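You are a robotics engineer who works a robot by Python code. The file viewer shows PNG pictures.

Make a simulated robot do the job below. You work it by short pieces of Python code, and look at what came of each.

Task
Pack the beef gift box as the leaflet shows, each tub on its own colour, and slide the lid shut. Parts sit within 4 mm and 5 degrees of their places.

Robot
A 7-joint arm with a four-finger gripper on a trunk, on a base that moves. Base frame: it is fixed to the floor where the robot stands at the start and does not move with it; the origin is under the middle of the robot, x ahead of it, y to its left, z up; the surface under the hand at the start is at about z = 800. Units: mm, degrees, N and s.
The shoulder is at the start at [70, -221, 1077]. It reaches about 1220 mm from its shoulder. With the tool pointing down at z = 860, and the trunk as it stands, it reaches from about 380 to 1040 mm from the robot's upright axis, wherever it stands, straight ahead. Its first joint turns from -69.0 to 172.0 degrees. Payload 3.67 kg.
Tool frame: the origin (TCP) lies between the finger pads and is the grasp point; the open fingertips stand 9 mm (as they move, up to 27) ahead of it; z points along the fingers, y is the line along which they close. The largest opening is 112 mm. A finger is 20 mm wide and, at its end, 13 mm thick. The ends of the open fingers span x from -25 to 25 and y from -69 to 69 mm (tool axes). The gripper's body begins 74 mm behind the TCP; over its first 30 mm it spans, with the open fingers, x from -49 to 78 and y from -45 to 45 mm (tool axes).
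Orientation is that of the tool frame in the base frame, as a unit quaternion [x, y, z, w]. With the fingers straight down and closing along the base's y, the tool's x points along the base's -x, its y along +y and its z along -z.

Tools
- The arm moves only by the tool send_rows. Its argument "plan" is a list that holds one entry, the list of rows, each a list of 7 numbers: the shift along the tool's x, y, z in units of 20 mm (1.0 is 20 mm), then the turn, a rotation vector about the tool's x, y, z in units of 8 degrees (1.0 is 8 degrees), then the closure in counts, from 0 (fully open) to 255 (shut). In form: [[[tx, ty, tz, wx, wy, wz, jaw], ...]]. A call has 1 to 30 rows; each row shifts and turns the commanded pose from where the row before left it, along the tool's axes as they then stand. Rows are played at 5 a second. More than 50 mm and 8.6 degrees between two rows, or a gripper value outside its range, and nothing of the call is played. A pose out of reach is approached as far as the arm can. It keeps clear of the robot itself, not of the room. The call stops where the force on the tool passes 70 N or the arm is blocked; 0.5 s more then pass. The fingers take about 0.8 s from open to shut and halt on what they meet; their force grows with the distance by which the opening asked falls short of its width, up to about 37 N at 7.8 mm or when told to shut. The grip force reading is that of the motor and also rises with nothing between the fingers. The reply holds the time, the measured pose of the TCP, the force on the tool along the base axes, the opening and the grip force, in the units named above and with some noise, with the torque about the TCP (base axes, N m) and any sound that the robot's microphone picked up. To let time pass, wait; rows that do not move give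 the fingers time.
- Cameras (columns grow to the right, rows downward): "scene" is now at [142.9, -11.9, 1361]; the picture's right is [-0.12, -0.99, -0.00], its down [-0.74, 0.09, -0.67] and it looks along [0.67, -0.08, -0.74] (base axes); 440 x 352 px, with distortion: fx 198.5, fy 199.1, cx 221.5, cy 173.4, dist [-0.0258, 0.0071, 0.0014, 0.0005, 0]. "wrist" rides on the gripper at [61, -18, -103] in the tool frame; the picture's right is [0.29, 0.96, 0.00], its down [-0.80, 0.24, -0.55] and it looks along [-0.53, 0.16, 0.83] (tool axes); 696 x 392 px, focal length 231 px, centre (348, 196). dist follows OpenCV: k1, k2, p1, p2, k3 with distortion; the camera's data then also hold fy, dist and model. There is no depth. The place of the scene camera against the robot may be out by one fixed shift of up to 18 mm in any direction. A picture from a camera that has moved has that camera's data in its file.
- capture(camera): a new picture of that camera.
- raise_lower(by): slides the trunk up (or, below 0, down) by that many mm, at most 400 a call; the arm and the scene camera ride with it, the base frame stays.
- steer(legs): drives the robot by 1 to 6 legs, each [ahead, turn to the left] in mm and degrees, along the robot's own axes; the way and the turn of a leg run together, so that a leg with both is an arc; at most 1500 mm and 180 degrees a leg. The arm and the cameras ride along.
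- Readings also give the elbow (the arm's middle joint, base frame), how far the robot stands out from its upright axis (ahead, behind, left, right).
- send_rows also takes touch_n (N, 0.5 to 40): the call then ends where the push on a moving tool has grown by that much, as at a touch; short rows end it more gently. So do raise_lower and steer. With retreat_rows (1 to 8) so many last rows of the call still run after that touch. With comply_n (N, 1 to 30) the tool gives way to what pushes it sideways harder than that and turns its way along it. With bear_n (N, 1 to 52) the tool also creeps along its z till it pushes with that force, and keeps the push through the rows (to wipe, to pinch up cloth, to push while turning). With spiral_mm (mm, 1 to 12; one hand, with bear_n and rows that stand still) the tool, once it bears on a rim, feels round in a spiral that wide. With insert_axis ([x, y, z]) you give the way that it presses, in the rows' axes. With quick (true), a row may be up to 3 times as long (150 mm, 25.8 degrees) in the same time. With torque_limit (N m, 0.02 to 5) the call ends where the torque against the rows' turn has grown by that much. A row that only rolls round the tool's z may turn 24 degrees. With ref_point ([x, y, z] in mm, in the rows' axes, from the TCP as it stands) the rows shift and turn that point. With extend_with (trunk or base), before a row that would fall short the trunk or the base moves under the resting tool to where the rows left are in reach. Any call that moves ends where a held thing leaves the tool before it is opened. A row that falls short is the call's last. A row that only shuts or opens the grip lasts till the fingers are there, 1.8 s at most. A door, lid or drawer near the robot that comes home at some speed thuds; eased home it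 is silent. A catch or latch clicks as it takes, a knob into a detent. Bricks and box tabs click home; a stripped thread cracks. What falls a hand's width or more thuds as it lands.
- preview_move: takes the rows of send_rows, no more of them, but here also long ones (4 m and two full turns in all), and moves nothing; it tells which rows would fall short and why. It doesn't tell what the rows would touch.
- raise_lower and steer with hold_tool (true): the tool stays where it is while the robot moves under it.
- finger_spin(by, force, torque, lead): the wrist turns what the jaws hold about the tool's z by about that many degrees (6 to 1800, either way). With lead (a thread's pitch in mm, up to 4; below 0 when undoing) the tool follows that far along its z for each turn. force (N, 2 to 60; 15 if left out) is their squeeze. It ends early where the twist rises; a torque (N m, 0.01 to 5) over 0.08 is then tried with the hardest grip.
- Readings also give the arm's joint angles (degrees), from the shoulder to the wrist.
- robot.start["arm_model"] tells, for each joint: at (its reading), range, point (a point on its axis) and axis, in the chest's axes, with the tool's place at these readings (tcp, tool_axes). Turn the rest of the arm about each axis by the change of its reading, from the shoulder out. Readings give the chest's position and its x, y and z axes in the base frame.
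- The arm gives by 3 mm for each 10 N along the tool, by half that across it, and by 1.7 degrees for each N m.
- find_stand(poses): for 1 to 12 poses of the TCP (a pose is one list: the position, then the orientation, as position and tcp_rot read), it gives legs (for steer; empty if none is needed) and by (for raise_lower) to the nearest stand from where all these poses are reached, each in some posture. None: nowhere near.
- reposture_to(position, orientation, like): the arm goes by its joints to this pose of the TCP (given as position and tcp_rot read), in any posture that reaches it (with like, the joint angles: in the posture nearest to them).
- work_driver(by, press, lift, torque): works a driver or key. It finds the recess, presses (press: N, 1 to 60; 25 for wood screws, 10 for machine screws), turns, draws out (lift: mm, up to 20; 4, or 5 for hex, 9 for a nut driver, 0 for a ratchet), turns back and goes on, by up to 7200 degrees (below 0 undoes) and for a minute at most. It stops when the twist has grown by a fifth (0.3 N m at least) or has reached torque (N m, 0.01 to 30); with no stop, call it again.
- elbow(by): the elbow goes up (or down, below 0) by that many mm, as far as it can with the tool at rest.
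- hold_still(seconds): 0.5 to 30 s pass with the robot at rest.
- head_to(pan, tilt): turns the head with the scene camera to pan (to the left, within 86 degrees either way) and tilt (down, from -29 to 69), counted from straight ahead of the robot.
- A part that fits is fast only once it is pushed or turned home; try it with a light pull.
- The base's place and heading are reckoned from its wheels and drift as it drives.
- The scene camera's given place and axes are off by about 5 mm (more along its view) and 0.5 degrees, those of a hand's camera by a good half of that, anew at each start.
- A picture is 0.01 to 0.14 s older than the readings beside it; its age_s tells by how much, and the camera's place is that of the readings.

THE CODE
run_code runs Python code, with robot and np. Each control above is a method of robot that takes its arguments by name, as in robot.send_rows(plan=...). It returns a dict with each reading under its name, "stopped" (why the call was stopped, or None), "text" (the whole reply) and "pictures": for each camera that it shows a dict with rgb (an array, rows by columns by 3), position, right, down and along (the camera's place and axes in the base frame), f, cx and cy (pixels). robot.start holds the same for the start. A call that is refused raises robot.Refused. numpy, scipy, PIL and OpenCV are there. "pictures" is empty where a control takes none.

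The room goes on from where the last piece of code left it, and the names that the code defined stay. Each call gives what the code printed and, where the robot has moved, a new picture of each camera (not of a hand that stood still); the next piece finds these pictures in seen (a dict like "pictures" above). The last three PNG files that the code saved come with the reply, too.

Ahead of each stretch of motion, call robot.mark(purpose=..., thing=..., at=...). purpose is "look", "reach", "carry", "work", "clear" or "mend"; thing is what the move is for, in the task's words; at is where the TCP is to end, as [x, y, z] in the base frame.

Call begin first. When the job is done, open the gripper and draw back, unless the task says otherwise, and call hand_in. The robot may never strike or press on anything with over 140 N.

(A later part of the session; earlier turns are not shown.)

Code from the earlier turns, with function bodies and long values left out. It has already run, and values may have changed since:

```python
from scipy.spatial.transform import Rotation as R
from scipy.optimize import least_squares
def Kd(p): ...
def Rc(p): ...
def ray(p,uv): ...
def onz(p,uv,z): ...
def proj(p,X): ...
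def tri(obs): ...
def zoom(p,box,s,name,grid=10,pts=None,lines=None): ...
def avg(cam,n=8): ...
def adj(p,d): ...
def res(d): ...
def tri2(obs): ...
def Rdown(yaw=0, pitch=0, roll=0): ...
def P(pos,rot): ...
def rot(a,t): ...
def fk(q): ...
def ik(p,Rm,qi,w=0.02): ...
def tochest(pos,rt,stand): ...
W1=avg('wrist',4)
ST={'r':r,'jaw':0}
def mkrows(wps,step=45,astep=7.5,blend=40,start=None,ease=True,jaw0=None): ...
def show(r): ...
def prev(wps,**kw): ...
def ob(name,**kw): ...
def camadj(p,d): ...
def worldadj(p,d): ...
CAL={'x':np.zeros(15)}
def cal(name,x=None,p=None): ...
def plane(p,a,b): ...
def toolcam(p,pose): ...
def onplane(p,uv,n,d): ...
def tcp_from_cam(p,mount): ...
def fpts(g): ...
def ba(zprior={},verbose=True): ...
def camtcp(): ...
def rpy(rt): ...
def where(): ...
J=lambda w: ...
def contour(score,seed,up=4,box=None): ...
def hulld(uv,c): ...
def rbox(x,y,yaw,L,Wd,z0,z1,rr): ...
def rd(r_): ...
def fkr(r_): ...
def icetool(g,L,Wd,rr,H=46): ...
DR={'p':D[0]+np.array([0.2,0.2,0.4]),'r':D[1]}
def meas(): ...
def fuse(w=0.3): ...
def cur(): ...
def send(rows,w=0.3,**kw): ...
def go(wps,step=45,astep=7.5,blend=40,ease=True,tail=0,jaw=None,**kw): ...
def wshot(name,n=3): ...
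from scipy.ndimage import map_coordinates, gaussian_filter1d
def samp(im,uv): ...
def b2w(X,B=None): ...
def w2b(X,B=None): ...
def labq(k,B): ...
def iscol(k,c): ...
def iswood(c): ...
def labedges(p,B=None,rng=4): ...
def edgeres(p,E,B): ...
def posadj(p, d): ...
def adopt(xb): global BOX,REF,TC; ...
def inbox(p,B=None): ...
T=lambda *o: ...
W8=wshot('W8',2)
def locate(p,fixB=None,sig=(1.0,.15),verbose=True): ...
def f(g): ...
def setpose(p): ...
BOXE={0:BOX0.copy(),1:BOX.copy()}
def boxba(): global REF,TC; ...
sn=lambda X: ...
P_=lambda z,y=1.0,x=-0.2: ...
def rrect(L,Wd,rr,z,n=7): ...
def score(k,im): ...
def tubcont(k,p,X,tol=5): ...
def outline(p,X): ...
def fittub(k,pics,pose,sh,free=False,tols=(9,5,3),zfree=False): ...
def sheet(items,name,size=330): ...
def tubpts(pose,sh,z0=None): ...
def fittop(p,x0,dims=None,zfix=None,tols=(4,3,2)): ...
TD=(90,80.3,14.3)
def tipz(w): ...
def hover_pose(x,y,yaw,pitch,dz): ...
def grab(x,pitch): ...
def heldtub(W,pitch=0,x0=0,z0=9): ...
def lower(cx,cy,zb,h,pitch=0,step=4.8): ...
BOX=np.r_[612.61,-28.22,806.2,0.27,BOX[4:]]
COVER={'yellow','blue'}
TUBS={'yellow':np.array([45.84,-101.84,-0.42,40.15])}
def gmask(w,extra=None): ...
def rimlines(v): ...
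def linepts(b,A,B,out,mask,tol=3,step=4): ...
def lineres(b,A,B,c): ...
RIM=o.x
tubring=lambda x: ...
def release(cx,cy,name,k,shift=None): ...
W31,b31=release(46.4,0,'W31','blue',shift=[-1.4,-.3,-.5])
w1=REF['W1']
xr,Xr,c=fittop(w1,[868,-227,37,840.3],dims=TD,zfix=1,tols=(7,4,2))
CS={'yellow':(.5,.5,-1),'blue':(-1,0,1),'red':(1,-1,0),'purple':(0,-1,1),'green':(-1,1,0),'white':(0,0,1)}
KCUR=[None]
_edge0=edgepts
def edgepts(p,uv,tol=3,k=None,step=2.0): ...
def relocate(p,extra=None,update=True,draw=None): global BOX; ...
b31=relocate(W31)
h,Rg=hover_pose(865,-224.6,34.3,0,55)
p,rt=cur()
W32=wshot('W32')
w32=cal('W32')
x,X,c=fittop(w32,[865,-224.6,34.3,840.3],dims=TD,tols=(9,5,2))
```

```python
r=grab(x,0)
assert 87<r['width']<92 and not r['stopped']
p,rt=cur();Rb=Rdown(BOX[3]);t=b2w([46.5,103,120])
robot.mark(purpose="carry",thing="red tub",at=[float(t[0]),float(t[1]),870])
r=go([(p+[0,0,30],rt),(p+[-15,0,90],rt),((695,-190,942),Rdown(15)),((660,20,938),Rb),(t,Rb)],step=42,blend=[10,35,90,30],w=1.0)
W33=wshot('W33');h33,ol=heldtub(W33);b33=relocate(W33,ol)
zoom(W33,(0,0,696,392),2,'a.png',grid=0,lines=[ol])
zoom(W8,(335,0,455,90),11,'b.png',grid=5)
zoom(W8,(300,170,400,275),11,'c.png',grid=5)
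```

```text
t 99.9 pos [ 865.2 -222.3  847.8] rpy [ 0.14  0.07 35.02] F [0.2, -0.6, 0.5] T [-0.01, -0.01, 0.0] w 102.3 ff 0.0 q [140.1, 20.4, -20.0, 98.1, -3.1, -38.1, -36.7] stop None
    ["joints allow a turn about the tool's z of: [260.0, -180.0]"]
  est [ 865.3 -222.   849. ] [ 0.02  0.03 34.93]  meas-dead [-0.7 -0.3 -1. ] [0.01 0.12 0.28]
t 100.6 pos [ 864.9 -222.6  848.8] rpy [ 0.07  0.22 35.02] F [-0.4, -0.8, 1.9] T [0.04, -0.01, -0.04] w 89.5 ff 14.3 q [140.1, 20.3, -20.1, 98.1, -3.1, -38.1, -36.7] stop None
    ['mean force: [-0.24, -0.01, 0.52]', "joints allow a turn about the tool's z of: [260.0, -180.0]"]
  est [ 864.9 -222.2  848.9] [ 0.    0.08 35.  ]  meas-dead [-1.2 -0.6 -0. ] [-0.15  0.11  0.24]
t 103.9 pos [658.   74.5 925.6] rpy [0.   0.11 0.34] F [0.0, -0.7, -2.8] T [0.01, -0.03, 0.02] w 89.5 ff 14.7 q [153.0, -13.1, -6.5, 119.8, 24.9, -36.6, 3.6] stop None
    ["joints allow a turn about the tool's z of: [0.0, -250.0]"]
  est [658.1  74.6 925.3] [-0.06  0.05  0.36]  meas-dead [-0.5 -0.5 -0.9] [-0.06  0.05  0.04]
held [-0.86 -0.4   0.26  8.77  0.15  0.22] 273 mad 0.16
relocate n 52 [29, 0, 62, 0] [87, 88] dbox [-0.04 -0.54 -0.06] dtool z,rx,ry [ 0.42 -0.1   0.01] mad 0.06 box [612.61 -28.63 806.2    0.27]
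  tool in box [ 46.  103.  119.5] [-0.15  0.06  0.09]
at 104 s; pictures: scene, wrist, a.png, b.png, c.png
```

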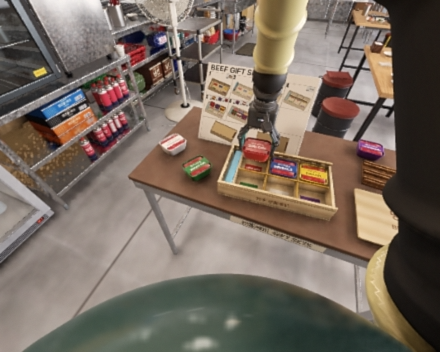

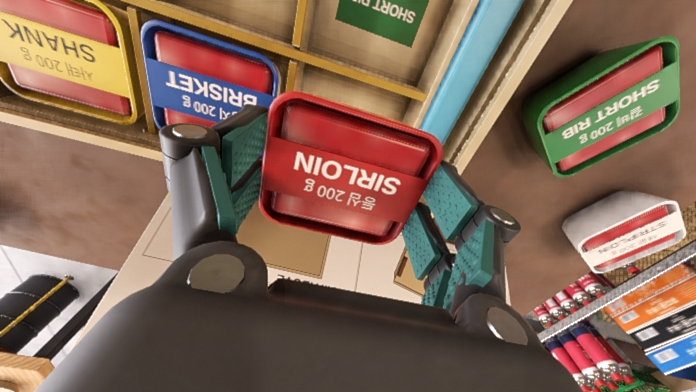

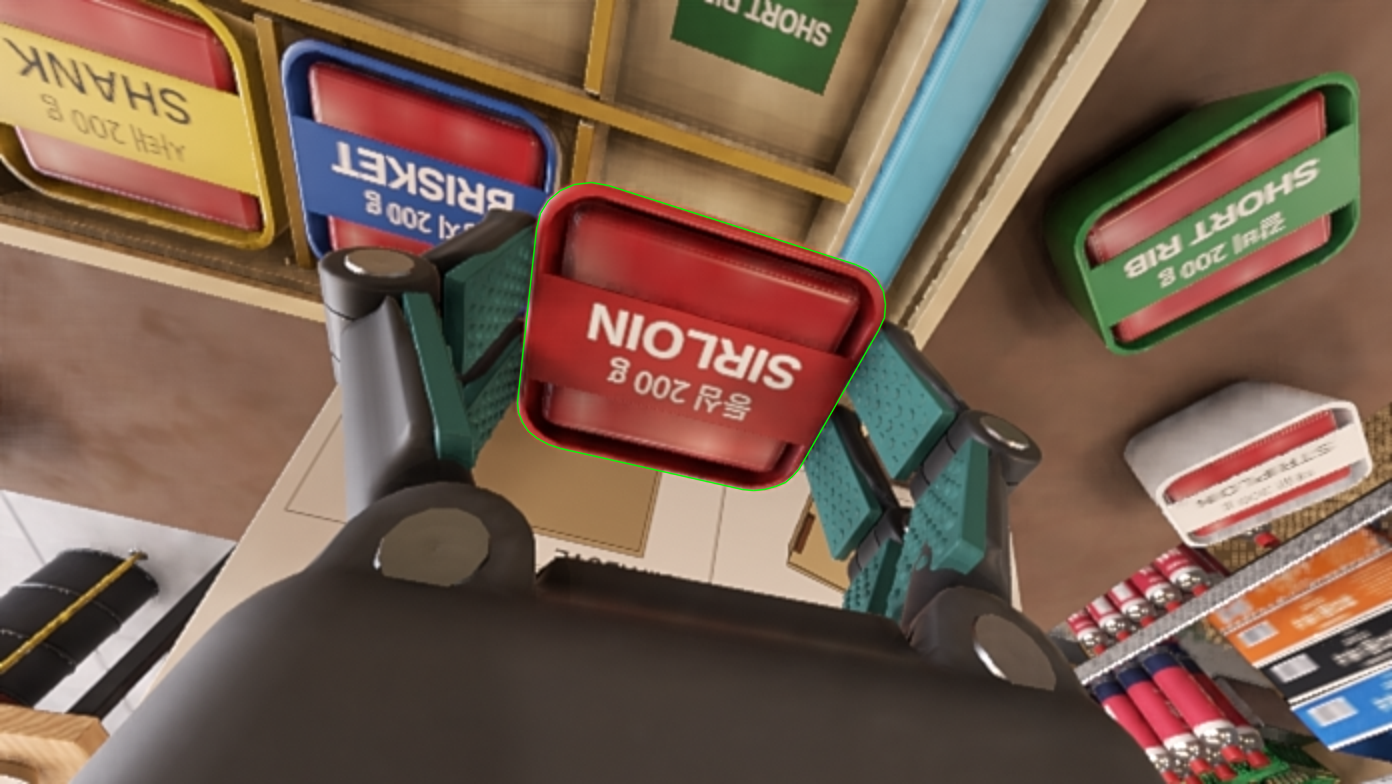

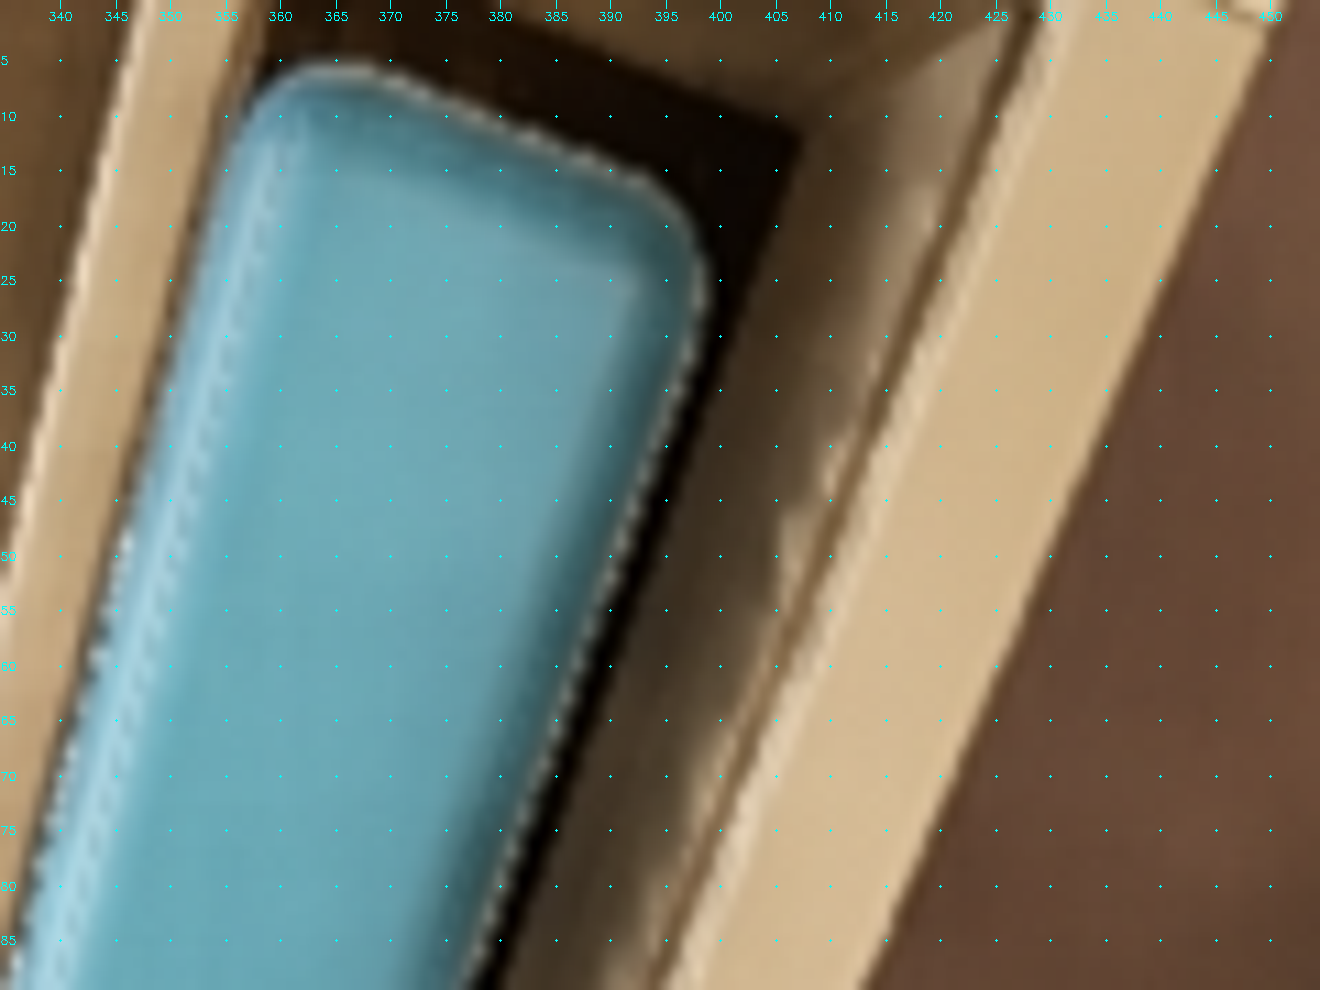

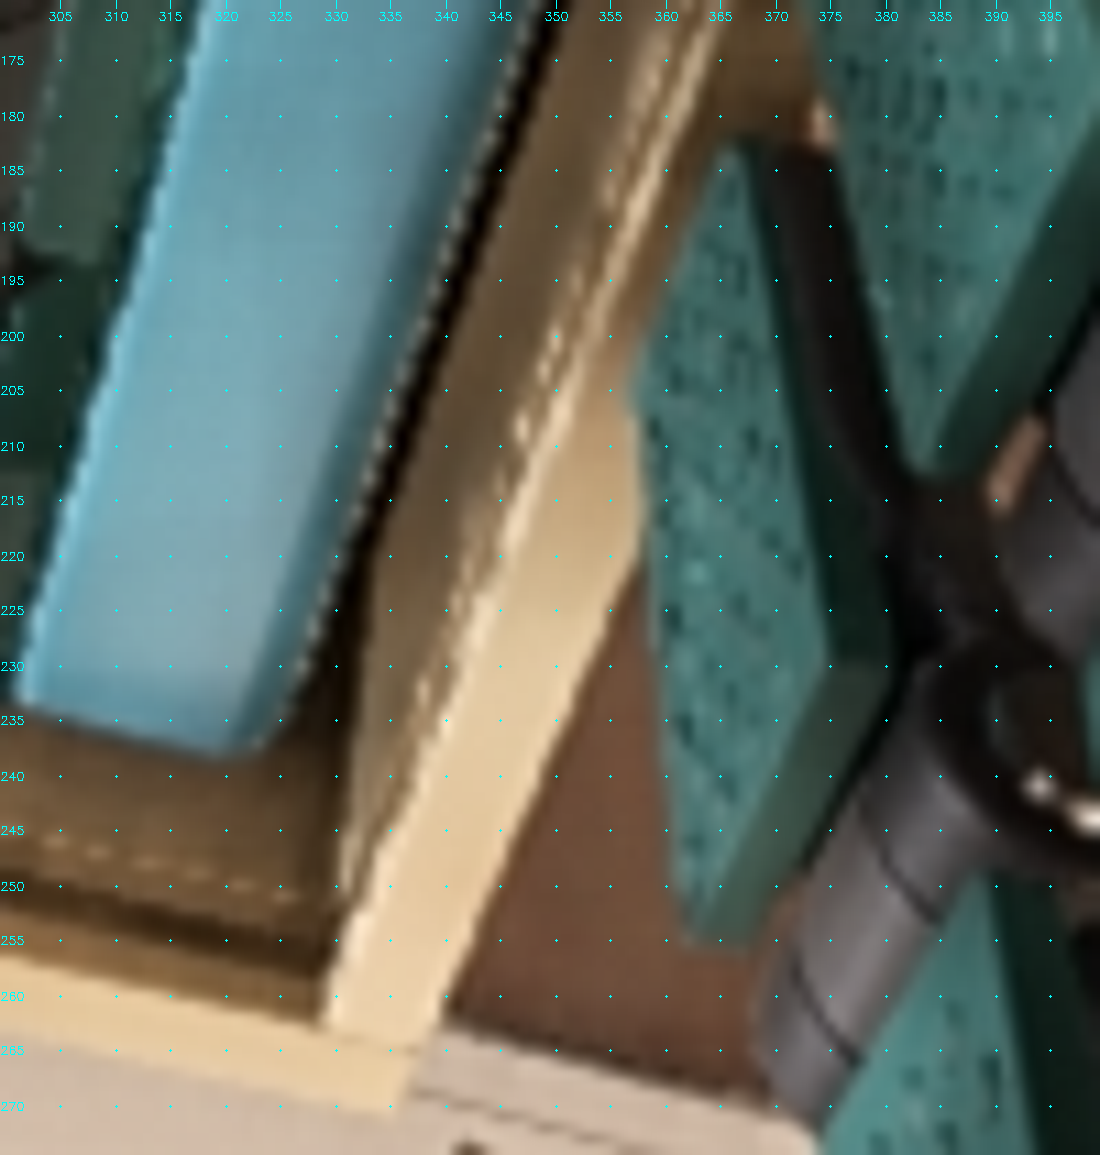

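```python
b8=inbox(REF['W8'],BOXE[1]);print('cam',b8['position'].round(1))
print('wall base',onz(b8,[(407.5,11.5),(380,88),(350,170),(333.5,219)],0).round(1).tolist())
print('partition top',onz(b8,[(346.5,0),(356.3,0),(336.5,45),(345.7,45)],34).round(1).tolist())
print('rim inner/outer',onz(b8,[(432.5,0),(452,0),(329,262.5),(339,264.5)],58.5).round(1).tolist())
print('pack +y side',onz(b8,[(398,32),(377.3,89),(347.7,170),(328,229)],39).round(1).tolist(),'-y side',onz(b8,[(353.2,20),(335.3,85),(317.5,170),(301,231)],39).round(1).tolist())
CS['ice']=(-1,0.3,0.7)
views=[(b8,31,None),(inbox(REF['W12'],BOXE[1]),5,None),(inbox(REF['W13'],BOXE[1]),5,None),(inbox(REF['W16'],BOXE[1]),5,None),(b31,98,None),(b33,90,ol)]
x=np.array([-.6,169,-.5,160,24,44,5.])
for tol in (4,2):
    cs=[]
    for i,(b,w,ex) in enumerate(views):
        c=edgepts(b,outline(b,rbox(*x[:5],0,*x[5:])),tol,k='ice');m=gmask(w,ex);c=c[~m[c[:,1].astype(int),c[:,0].astype(int)]]
        if i>0: c=c[onz(b,c,42)[:,1]>170]
        cs.append(c)
    o=least_squares(lambda x:np.concatenate([hulld(proj(b,rbox(*x[:5],0,*x[5:])),c) for (b,w,ex),c in zip(views,cs)]),x,loss='cauchy',f_scale=.5);x=o.x
print('pack',x.round(2),[len(c) for c in cs],np.median(np.abs(o.fun)))
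```

```text
cam [-63.  161.9 190.7]
wall base [[-90.4, 188.6, 0.0], [-43.0, 188.3, 0.0], [29.5, 187.3, 0.0], [89.9, 187.9, 0.0]]
partition top [[-80.5, 151.5, 34.0], [-82.0, 156.4, 34.0], [-60.1, 151.8, 34.0], [-61.6, 156.8, 34.0]]
rim inner/outer [[-88.8, 189.1, 58.5], [-91.2, 197.2, 58.5], [89.5, 188.6, 58.5], [89.2, 197.3, 58.5]]
pack +y side [[-75.4, 182.0, 39.0], [-46.1, 181.5, 39.0], [11.1, 180.5, 39.0], [70.8, 181.0, 39.0]] -y side [[-73.3, 157.6, 39.0], [-40.7, 156.8, 39.0], [17.9, 159.4, 39.0], [80.6, 159.0, 39.0]]
pack [  1.37 169.07  -0.22 164.07  23.67  42.19   4.55] [178, 89, 112, 108, 107, 76] 0.2806463534968202
at 104 s; pictures: none, as the robot has not moved
```

```python
r=lower(46.5,103,64.3,h33)
W34=wshot('W34',2);b34=relocate(W34,ol)
e=w2b(DR['p'])[:2]+[-h33[0],h33[1]]-[46.5,103];print('err',e)
if not r['stopped'] and np.abs(e).max()<1.8:
    KCUR[0]='red';W35,b35=release(46.5,103,'W35','red')
```

```text
t 106.9 pos [657.9  75.  870.2] rpy [-0.23  0.23  0.34] F [-0.7, -1.1, -2.2] T [0.02, 0.01, -0.04] w 89.5 ff 13.9 q [147.8, -11.9, -5.4, 120.4, 25.8, -30.5, 3.0] stop None
    ["joints allow a turn about the tool's z of: [10.0, -250.0]"]
  est [657.8  75.  870.3] [-0.07  0.04  0.48]  meas-dead [ 0.   0.  -0.6] [-0.23  0.14 -0.15]
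  in box [ 45.6 103.4  64.1]
relocate n 61 [30, 0, 56, 0] [73, 142] dbox [0.56 0.42 0.13] dtool z,rx,ry [ 0.38 -0.16  0.08] mad 0.08 box [613.18 -28.2  806.2    0.4 ]
  tool in box [ 45.3 102.9  64.5] [-0.23  0.13  0.08]
err [-0.31851764 -0.51626267]
t 107.6 pos [657.9  74.8 870.4] rpy [-0.23  0.12  0.34] F [-0.7, 0.3, 0.2] T [-0.01, 0.01, 0.01] w 98.3 ff 0.0 q [147.8, -11.8, -5.4, 120.4, 25.8, -30.5, 3.0] stop None
    ['mean force: [-0.11, -0.26, -0.53]', "joints allow a turn about the tool's z of: [10.0, -250.0]"]
  est [657.8  74.9 870.5] [-0.22  0.12  0.44]  meas-dead [-0.  -0.2 -0.6] [ 0.03 -0.02 -0.12]
relocate n 61 [27, 0, 55, 0] [73, 134] dbox [-0.34  0.14 -0.04] dtool z,rx,ry [ 0.07 -0.01  0.02] mad 0.07 box [612.84 -28.06 806.2    0.36]
  tool in box [ 45.6 102.7  64.4] [-0.23  0.14  0.08]
top [ 46.26 102.19   0.01  40.26  90.    80.3   14.3 ] 251 mad 0.16
  off [-0.2 -0.8]
at 108 s; pictures: scene, wrist, a.png
```

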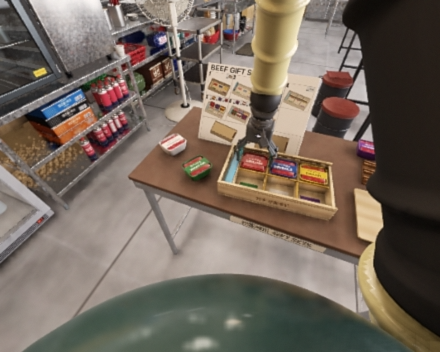

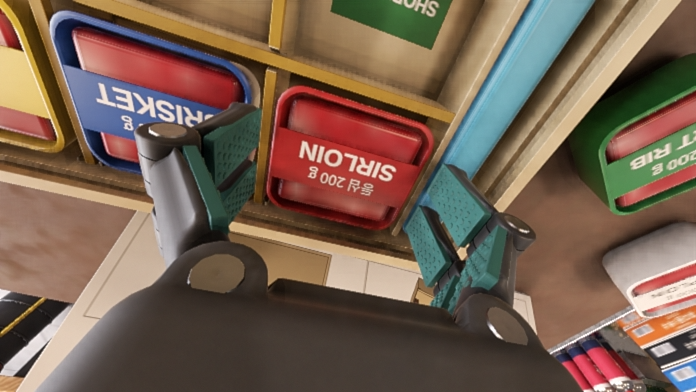

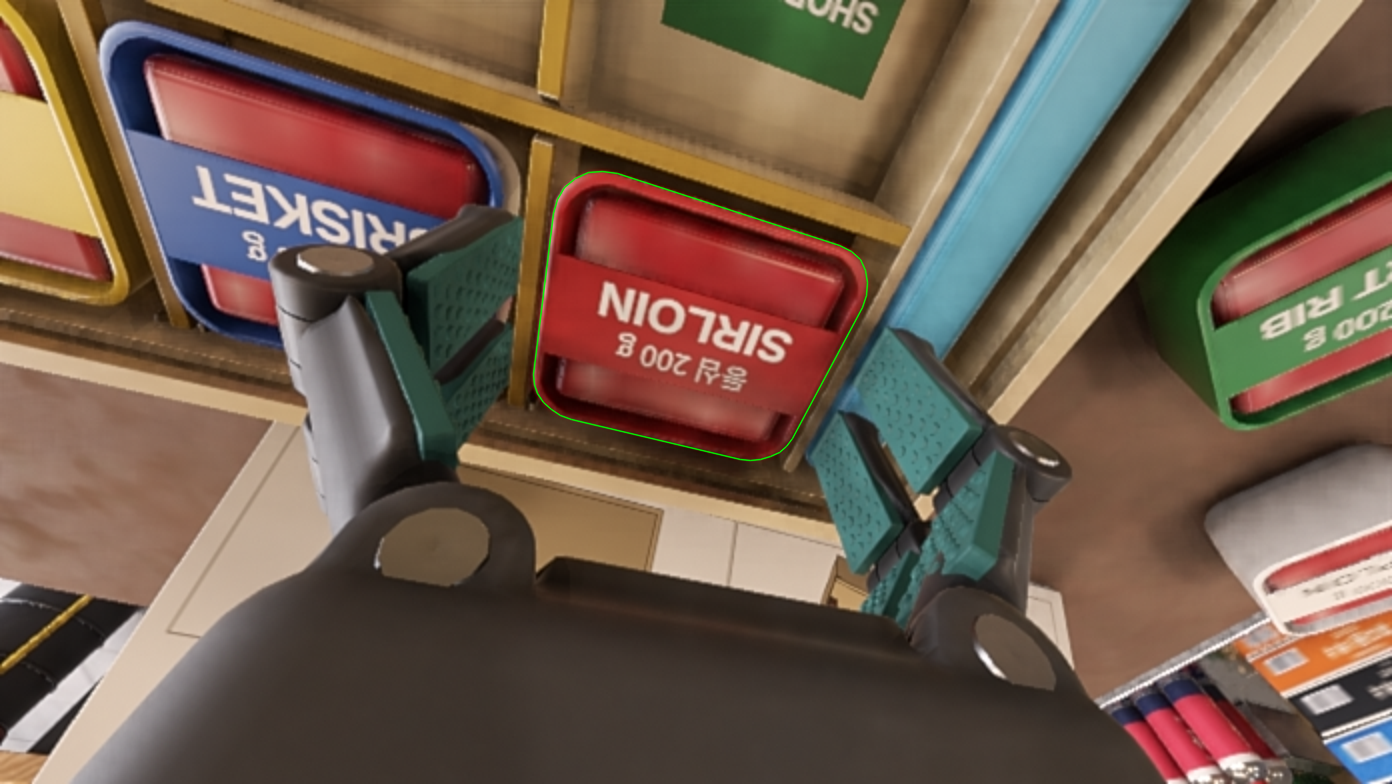

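```python
KCUR[0]=None
Rn=Rdown(BOX[3]-2.2);t=b2w([-55,178.5,98])
robot.mark(purpose="mend",thing="ice pack",at=list(map(float,b2w([-55,187,62]))))
p,rt=cur()
r=go([(p+[0,0,15],rt),(p+[-8,5,45],rt,J(70)),(b2w([-45,172,106]),Rn,J(50)),(t,Rn)],step=30,blend=[7,15,10],w=0.7)
W36=wshot('W36');b36=relocate(W36)
def fitpack(b,x0,w,tols=(4,2)):
    x=np.array(x0,float)
    for tol in tols:
        c=edgepts(b,outline(b,rbox(x[0],x[1],x[2],160.5,24,0,x[3],5)),tol,k='ice');m=gmask(w);c=c[~m[c[:,1].astype(int),c[:,0].astype(int)]]
        o=least_squares(lambda x:np.r_[hulld(proj(b,rbox(x[0],x[1],x[2],160.5,24,0,x[3],5)),c),(x[3]-43.5)/1.],x,loss='cauchy',f_scale=.5);x=o.x
    print('pack',x.round(2),len(c),np.median(np.abs(o.fun)).round(2));return x,outline(b,rbox(x[0],x[1],x[2],160.5,24,0,x[3],5))
xp,olp=fitpack(b36,[0,169,0,43.5],50)
zoom(W36,(160,0,540,300),3.6,'a.png',grid=0,lines=[olp]+[proj(b36,[(-90.5,y,z),(90.5,y,z)]) for y,z in((152,34),(157,34),(189,58.5),(197,58.5))])
```

```text
t 109.7 pos [554.2 150.7 902.4] rpy [ 0.   -0.23 -1.49] F [0.0, -1.1, 0.5] T [-0.02, -0.01, -0.04] w 49.9 ff 0.1 q [156.6, -13.5, 9.4, 126.5, 17.3, -28.9, 24.8] stop None
    ["joints allow a turn about the tool's z of: [0.0, -270.0]"]
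  est [555.2 151.  902.9] [-0.01 -0.17 -1.65]  meas-dead [-2.2  1.2 -1.9] [-0.02 -0.25  0.27]
relocate n 68 [27, 0, 101, 0] [45, 102, 0] dbox [-1.21 -1.62 -0.09] dtool z,rx,ry [ 0.15 -0.08 -0.04] mad 0.16 box [611.63 -29.68 806.2    0.28]
  tool in box [-55.6 180.9  96.8] [-0.09 -0.22 -1.92]
pack [  0.97 168.74  -0.6   43.48] 75 0.19
at 110 s; pictures: scene, wrist, a.png
```

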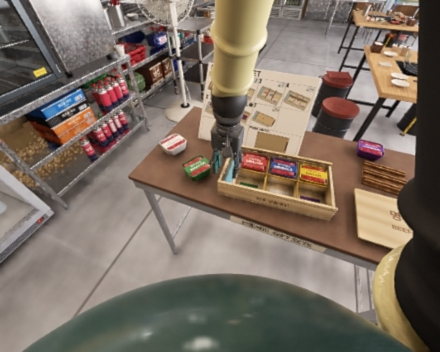

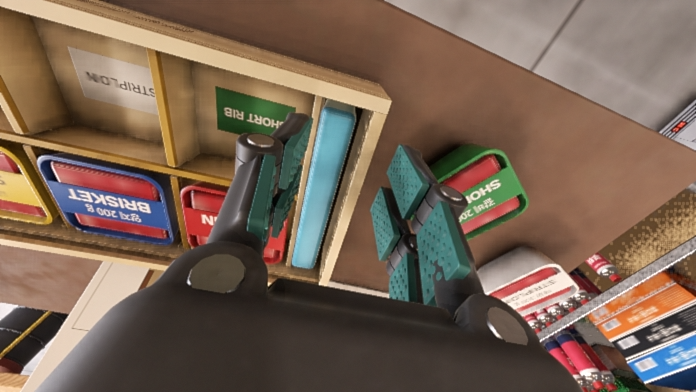

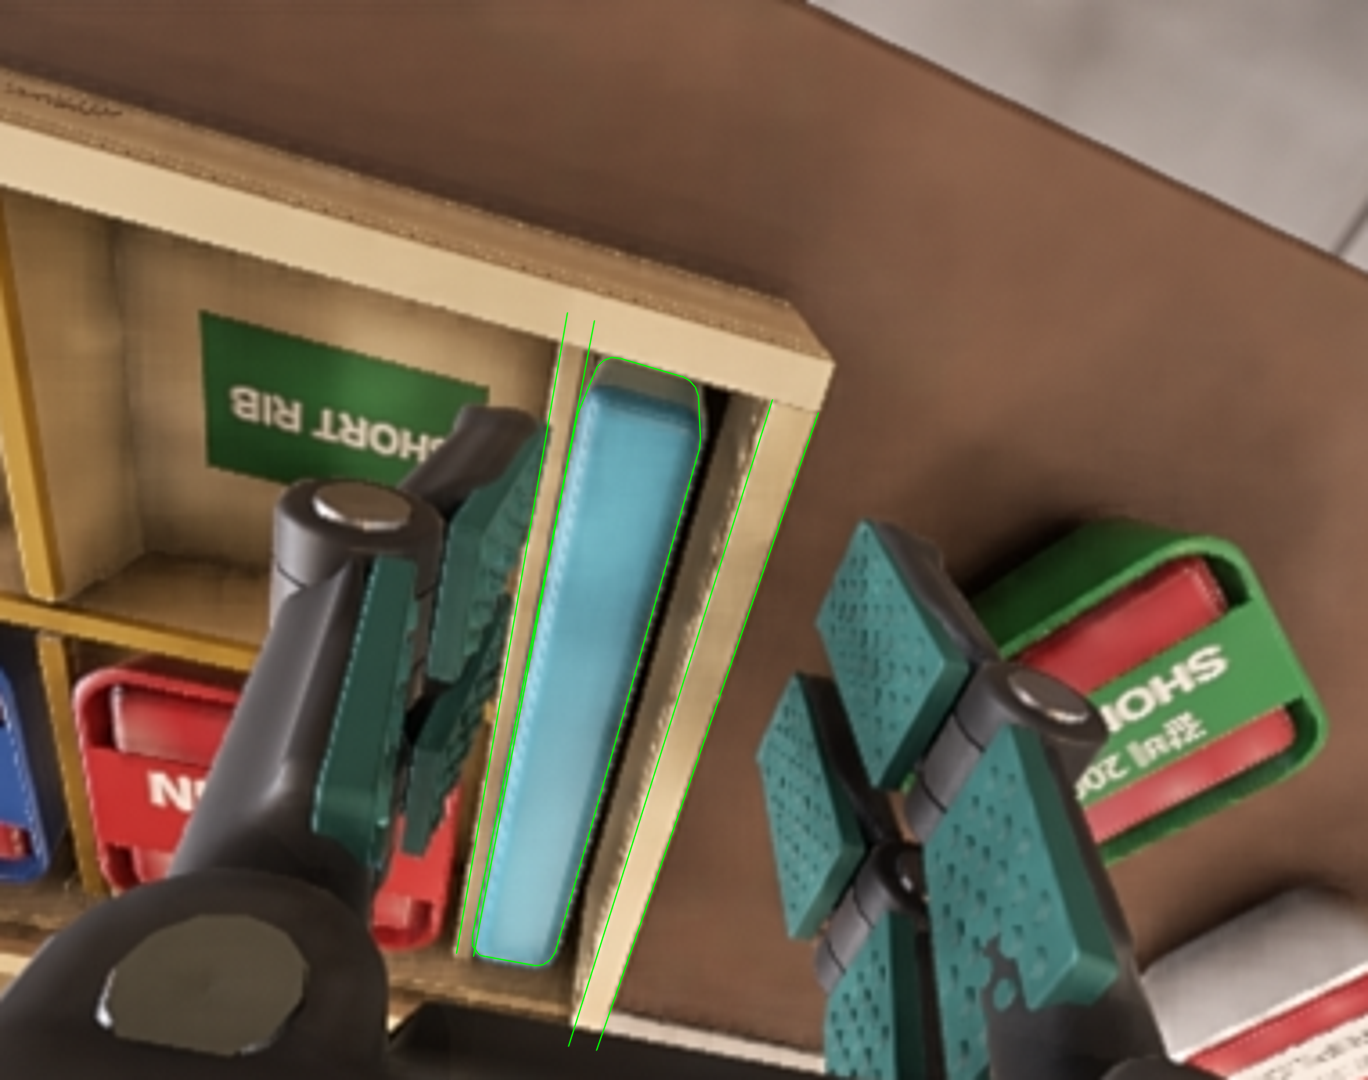

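```python
Rn=Rdown(BOX[3]-2.2)
A,B,C=b2w([-56,178.8,90]),b2w([-56,178.8,62.3]),b2w([-56,187,62.3])
r=send(mkrows([(A,Rn),(B,Rn)],step=4.8,blend=3,ease=False),touch_n=3)
W37=wshot('W37',2);b37=relocate(W37)
if not r['stopped']:
    r=go([(C,Rn)],step=1.4,ease=False,touch_n=4)
    W38=wshot('W38');b38=relocate(W38);xp,olp=fitpack(b38,[1,171.5,-2,43.5],50,tols=(6,3,2))
    zoom(W38,(160,0,540,300),3.6,'a.png',grid=0,lines=[olp]+[proj(b38,[(-90.5,y,z),(90.5,y,z)]) for y,z in((152,34),(157,34),(189,58.5),(197,58.5))])
```

```text
t 112.2 pos [557.2 148.7 867.6] rpy [ 0.57  0.01 -2.18] F [-0.8, 0.4, 1.2] T [-0.05, 0.05, 0.01] w 49.9 ff 0.2 q [152.8, -12.8, 9.2, 126.9, 17.8, -24.7, 24.3] stop stopped in row 8: the force on the tool changed by as much as was asked; the commanded pose now lies on the row's line, as far along as the tool got
    ["joints allow a turn about the tool's z of: [0.0, -270.0]", "stopped in row 8: the force on the tool changed by as much as was asked; the commanded pose now lies on the row's line, as far along as the tool got"]
  est [556.6 148.6 868.4] [ 0.54 -0.03 -2.08]  meas-dead [ 1.8 -0.2 -0.1] [ 0.53 -0.04 -0.16]
relocate n 72 [15, 0, 36, 0] [4, 107, 0] dbox [1.08 1.1  0.07] dtool z,rx,ry [ 0.51 -0.01  0.06] mad 0.21 box [612.72 -28.58 806.2    0.35]
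  tool in box [-55.  177.5  62.7] [ 0.52  0.03 -2.43]
at 112 s; pictures: scene, wrist
```

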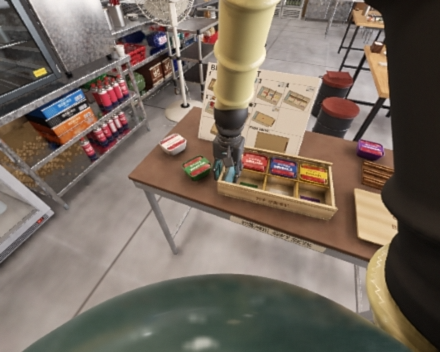

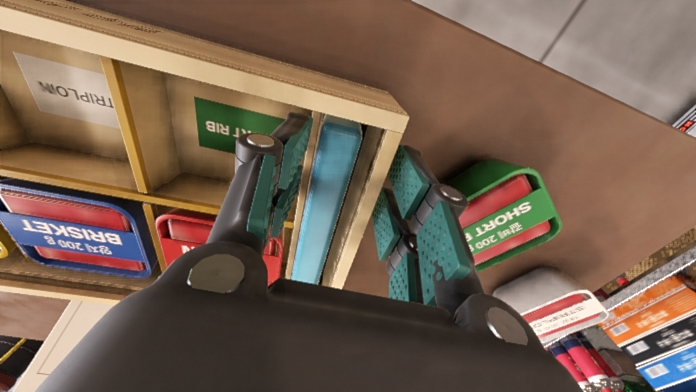

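```python
p,rt=cur();C=b2w([-55,186.8,63.6])
r=go([(b2w([-55,178.5,63.7]),rt),(C,rt)],step=1.4,blend=0,ease=False,touch_n=4)
W38=wshot('W38');b38=relocate(W38);xp,olp=fitpack(b38,[1,171.5,-2,43.5],50,tols=(6,3,2))
zoom(W38,(160,0,540,300),3.6,'a.png',grid=0,lines=[olp]+[proj(b38,[(-90.5,y,z),(90.5,y,z)]) for y,z in((152,36),(157,36),(189,58.5),(197,58.5))])
```

```text
t 114.0 pos [554.  158.1 869.5] rpy [ 0.57  0.01 -2.18] F [0.9, 0.0, -0.1] T [0.02, -0.02, 0.03] w 49.9 ff 0.0 q [152.8, -13.5, 9.8, 126.3, 18.1, -25.1, 24.9] stop None
    ["joints allow a turn about the tool's z of: [0.0, -270.0]"]
  est [556.  157.9 869.6] [ 0.52  0.01 -2.08]  meas-dead [-1.8  0.1 -0.5] [-0.01 -0.08 -0.  ]
relocate n 80 [13, 0, 74, 0] [0, 99, 21] dbox [ 0.52 -0.07 -0.03] dtool z,rx,ry [ 0.13  0.08 -0.04] mad 0.18 box [613.24 -28.65 806.2    0.32]
  tool in box [-56.2 186.9  63.6] [ 0.61 -0.03 -2.39]
pack [  4.6  173.03  -2.01  28.45] 65 0.13
at 114 s; pictures: scene, wrist, a.png
```

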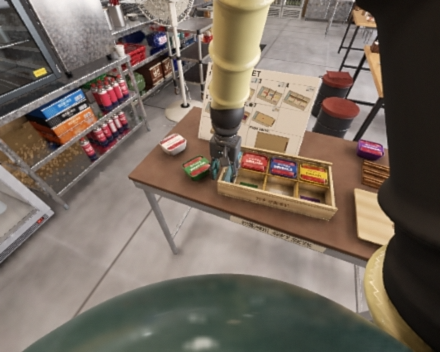

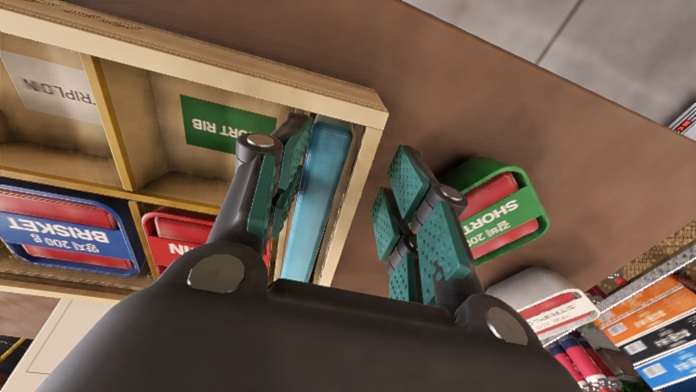

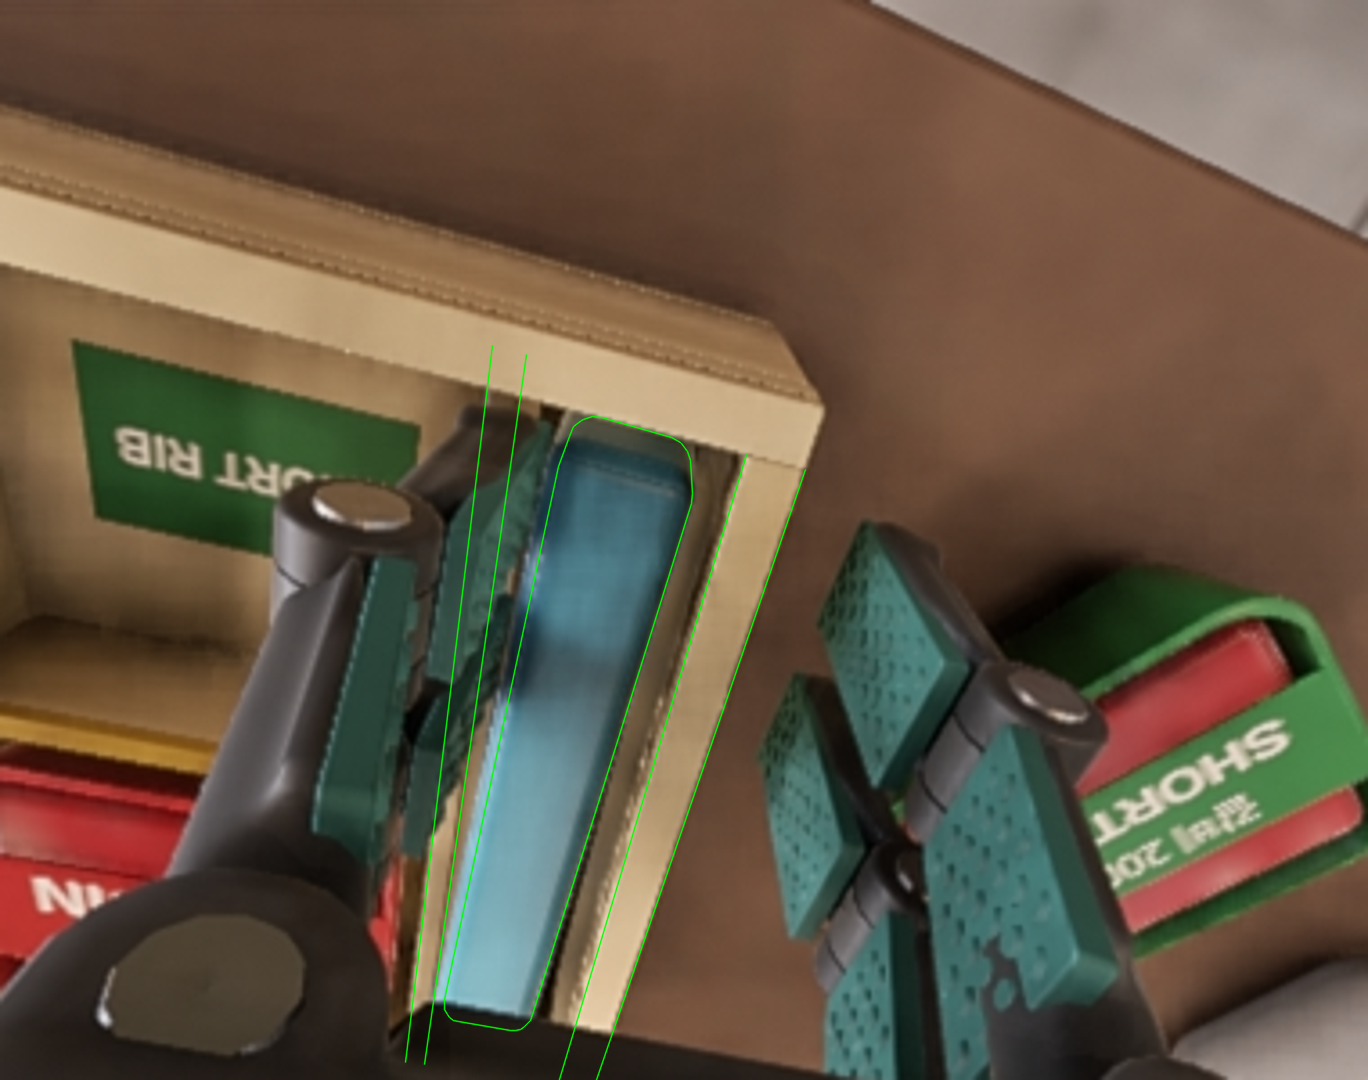

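```python
def fitpack(b,x0,w,tols=(4,2),ex=None):
    x=np.array(x0,float)
    for tol in tols:
        c=edgepts(b,outline(b,rbox(1,x[0],x[1],160.5,24,0,43.5,5)),tol,k='ice');m=gmask(w,ex);c=c[~m[c[:,1].astype(int),c[:,0].astype(int)]]
        c=c[np.abs(onz(b,c,40)[:,0])<72]
        o=least_squares(lambda x:hulld(proj(b,rbox(1,x[0],x[1],160.5,24,0,43.5,5)),c),x,loss='cauchy',f_scale=.5);x=o.x
    print('pack y,yaw',x.round(2),len(c),np.median(np.abs(o.fun)).round(2));return x,outline(b,rbox(1,x[0],x[1],160.5,24,0,43.5,5))
fitpack(b36,[169,0],50);fitpack(b37,[169,0],50);fitpack(b38,[171.5,-2],50)
p,rt=cur();robot.mark(purpose="clear",thing="ice pack",at=list(map(float,b2w([-56,182,100]))))
r=go([(b2w([-56,183,65]),rt),(b2w([-56,182,100]),rt)],step=14,blend=2)
W39=wshot('W39');b39=relocate(W39);xp,olp=fitpack(b39,[171.5,-2],50,tols=(5,3,2))
zoom(W39,(160,0,540,300),3.6,'a.png',grid=0,lines=[olp]+[proj(b39,[(-90.5,y,z),(90.5,y,z)]) for y,z in((152,36),(157,36),(189,58.5),(197,58.5))])
```

```text
pack y,yaw [168.75  -0.52] 50 0.25
pack y,yaw [169.07  -0.42] 67 0.27
pack y,yaw [171.32  -1.98] 42 0.11
t 115.5 pos [557.9 153.6 903.6] rpy [ 0.57  0.01 -2.18] F [0.0, 0.1, -1.0] T [0.01, 0.02, -0.03] w 49.9 ff 0.1 q [156.7, -13.0, 9.4, 126.3, 17.4, -29.1, 25.1] stop None
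    ["joints allow a turn about the tool's z of: [0.0, -270.0]"]
  est [556.6 153.1 905.7] [ 0.59 -0.04 -2.09]  meas-dead [ 1.1  0.3 -1.8] [-0.06 -0.03 -0.05]
relocate n 68 [26, 0, 103, 0] [45, 103, 0] dbox [-0.81  0.12 -0.  ] dtool z,rx,ry [ 0.04 -0.02  0.05] mad 0.14 box [612.43 -28.53 806.2    0.32]
  tool in box [-54.9 182.   99.5] [ 0.57  0.01 -2.41]
pack y,yaw [171.36  -1.8 ] 51 0.06
at 115 s; pictures: scene, wrist, a.png
```

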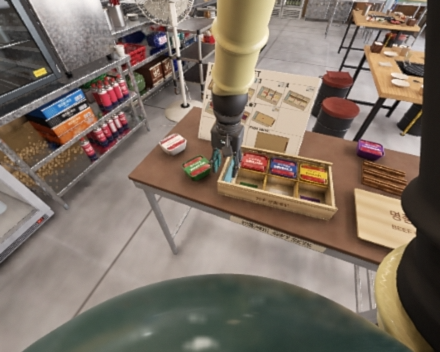

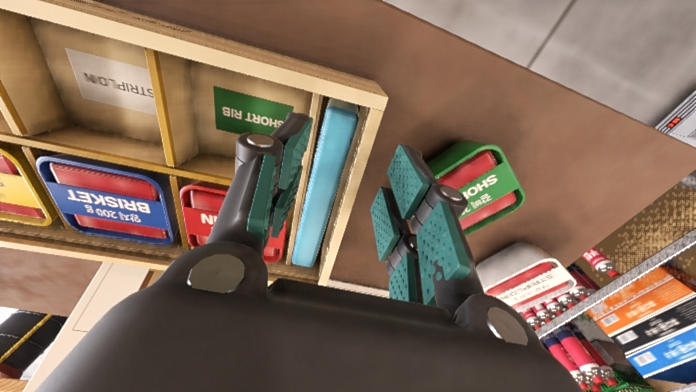

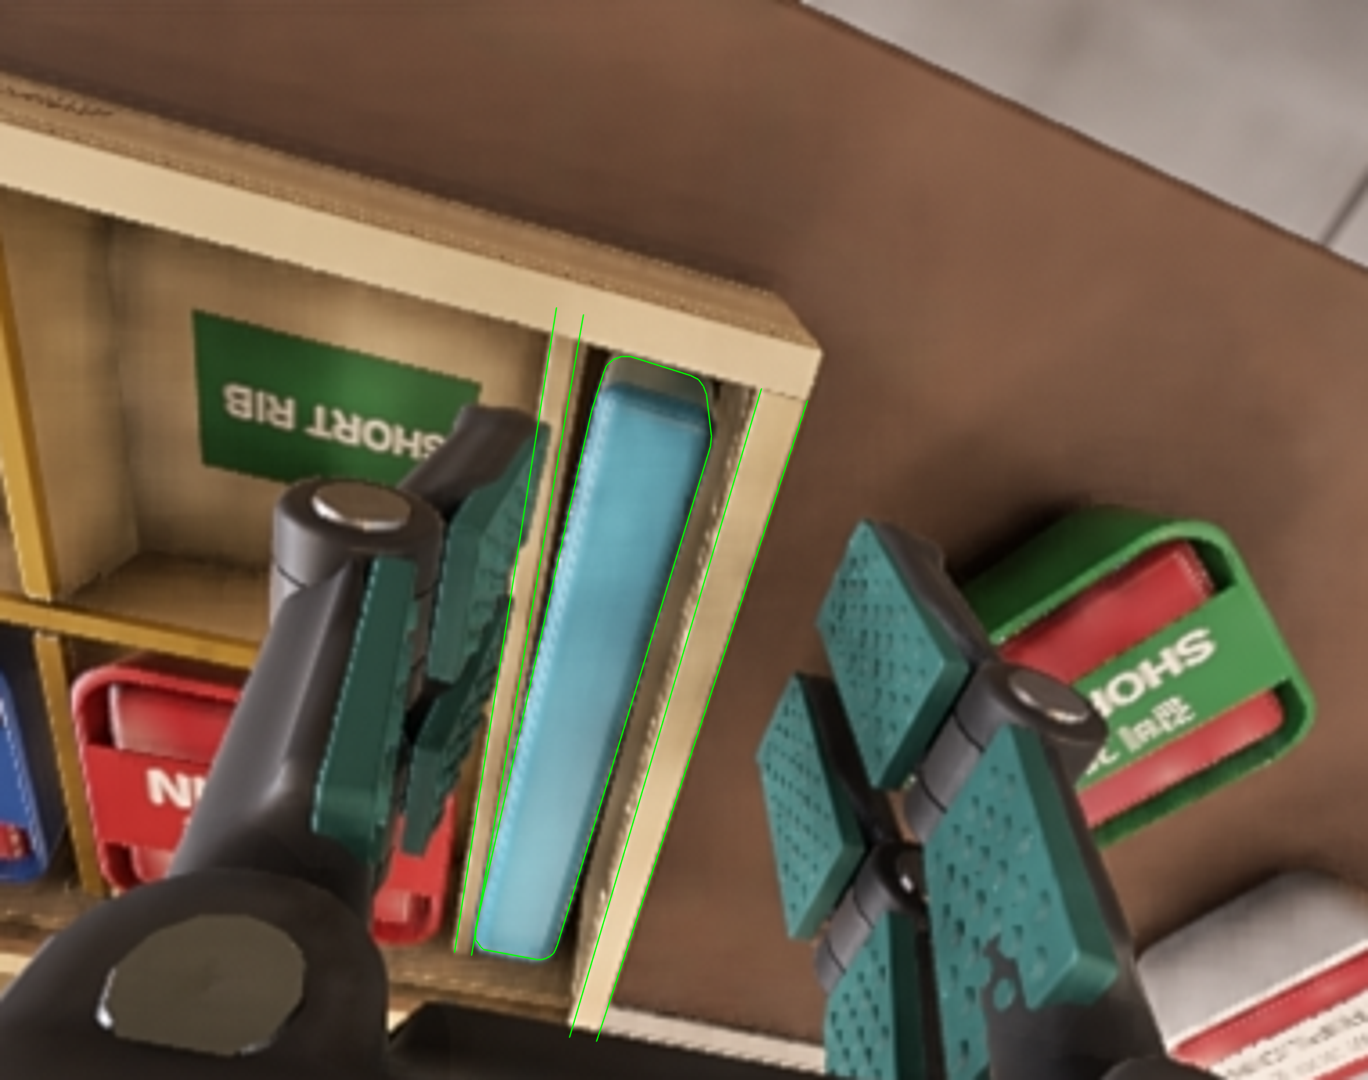

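```python
h,Rg=hover_pose(884.5,-354.5,-7.5,0,55)
robot.mark(purpose="reach",thing="purple tub",at=[float(h[0]),float(h[1]),850])
p,rt=cur()
r=go([(p+[15,-50,30],rt),((735,-200,940),Rdown(-5),J(108)),(h,Rg)],step=45,blend=[25,100],w=1.0)
W40=wshot('W40');w40=cal('W40');KCUR[0]='purple'
x,X,c=fittop(w40,[884.5,-354.5,-7.5,840.3],dims=TD,tols=(9,5,2))
zoom(W40,(0,0,696,392),2,'a.png',grid=0,lines=[outline(w40,X)])
```

```text
t 119.2 pos [ 881.4 -355.1  905.8] rpy [-0.25  0.33 -7.34] F [0.0, -0.7, 0.0] T [-0.02, 0.0, -0.03] w 108.7 ff 0.1 q [145.2, 26.4, -28.6, 91.4, -4.1, -46.3, -3.6] stop None
    ["joints allow a turn about the tool's z of: [220.0, -210.0]"]
  est [ 881.4 -355.   906.1] [-0.27  0.28 -7.34]  meas-dead [-3.1 -0.5  1.4] [-0.23  0.31  0.16]
top [ 883.16 -355.59   -7.48  840.26   90.     80.3    14.3 ] 204 mad 0.1
at 119 s; pictures: scene, wrist, a.png
```

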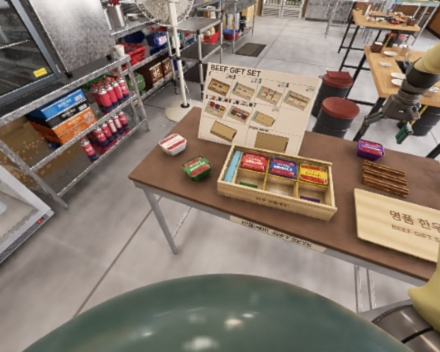

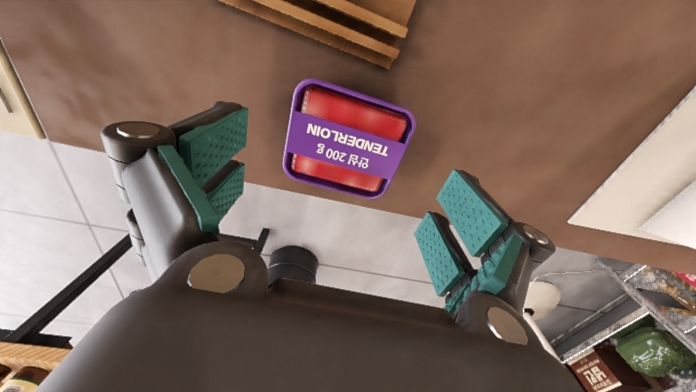

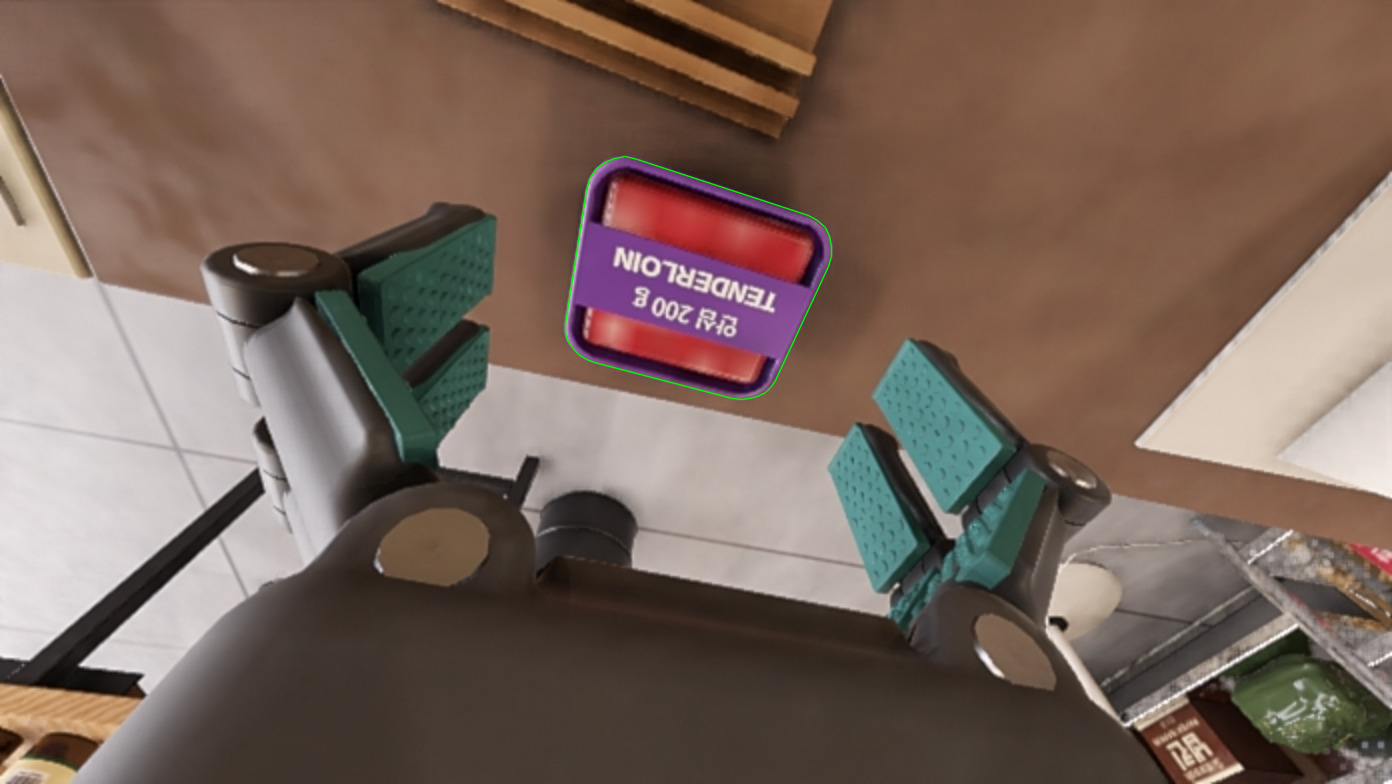

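```python
r=grab(x,0)
assert 87<r['width']<92 and not r['stopped']
p,rt=cur();Rb=Rdown(BOX[3]);t=b2w([-46.5,-103,120])
wps=[(p+[0,0,30],rt),(p+[-15,10,88],rt),(t+[25,-20,14],Rb),(t,Rb)]
prev(wps+[(t-[0,0,55],Rb)],step=42)
robot.mark(purpose="carry",thing="purple tub",at=[float(t[0]),float(t[1]),872])
r=go(wps,step=42,blend=[10,35,25],w=1.0)
W41=wshot('W41');h41,ol=heldtub(W41);b41=relocate(W41,ol)
zoom(W41,(0,0,696,392),2,'a.png',grid=0,lines=[ol])
```

```text
t 120.9 pos [ 885.4 -355.1  848.6] rpy [-0.01  0.11 -7.68] F [0.2, 0.0, -0.3] T [0.0, -0.01, 0.02] w 102.1 ff 0.0 q [140.7, 28.4, -26.9, 91.2, -3.7, -41.9, -3.5] stop None
    ["joints allow a turn about the tool's z of: [220.0, -210.0]"]
  est [ 883.8 -355.4  849.5] [-0.01  0.02 -7.55]  meas-dead [ 2.3  0.6 -0.5] [-0.03  0.07 -0.23]
t 121.7 pos [ 885.5 -354.7  849.9] rpy [ 0.25 -0.33 -7.8 ] F [0.1, 0.0, -1.0] T [-0.02, -0.01, -0.02] w 89.9 ff 18.3 q [141.0, 28.5, -26.9, 91.4, -3.6, -41.5, -3.6] stop None
    ['mean force: [-0.24, -0.41, 1.05]', "joints allow a turn about the tool's z of: [220.0, -210.0]"]
  est [ 884.4 -355.2  849.7] [ 0.07 -0.09 -7.61]  meas-dead [1.9 0.6 0.5] [ 0.22 -0.39 -0.19]
14 every row is in reach
t 124.8 pos [ 567.9 -129.6  926.2] rpy [-0.11  0.11  0.11] F [0.7, -0.1, -1.9] T [0.0, 0.0, -0.02] w 89.9 ff 18.2 q [164.5, 4.4, -17.9, 138.8, 1.4, -25.2, 4.4] stop None
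    ["joints allow a turn about the tool's z of: [100.0, -220.0]"]
  est [ 568.3 -130.5  926.2] [-0.09  0.08  0.19]  meas-dead [ 1.8  1.3 -0. ] [-0.09  0.08 -0.12]
held [ 1.73 -0.42  0.55  9.94  0.73  0.65] 263 mad 0.16
relocate n 38 [15, 0, 102, 7] [12, 17, 5] dbox [ 0.7  -0.31 -0.14] dtool z,rx,ry [-0.05 -0.15 -0.02] mad 0.06 box [613.13 -28.83 806.2    0.18]
  tool in box [ -45.1 -101.5  119.9] [-0.24  0.06  0.01]
at 125 s; pictures: scene, wrist, a.png
```

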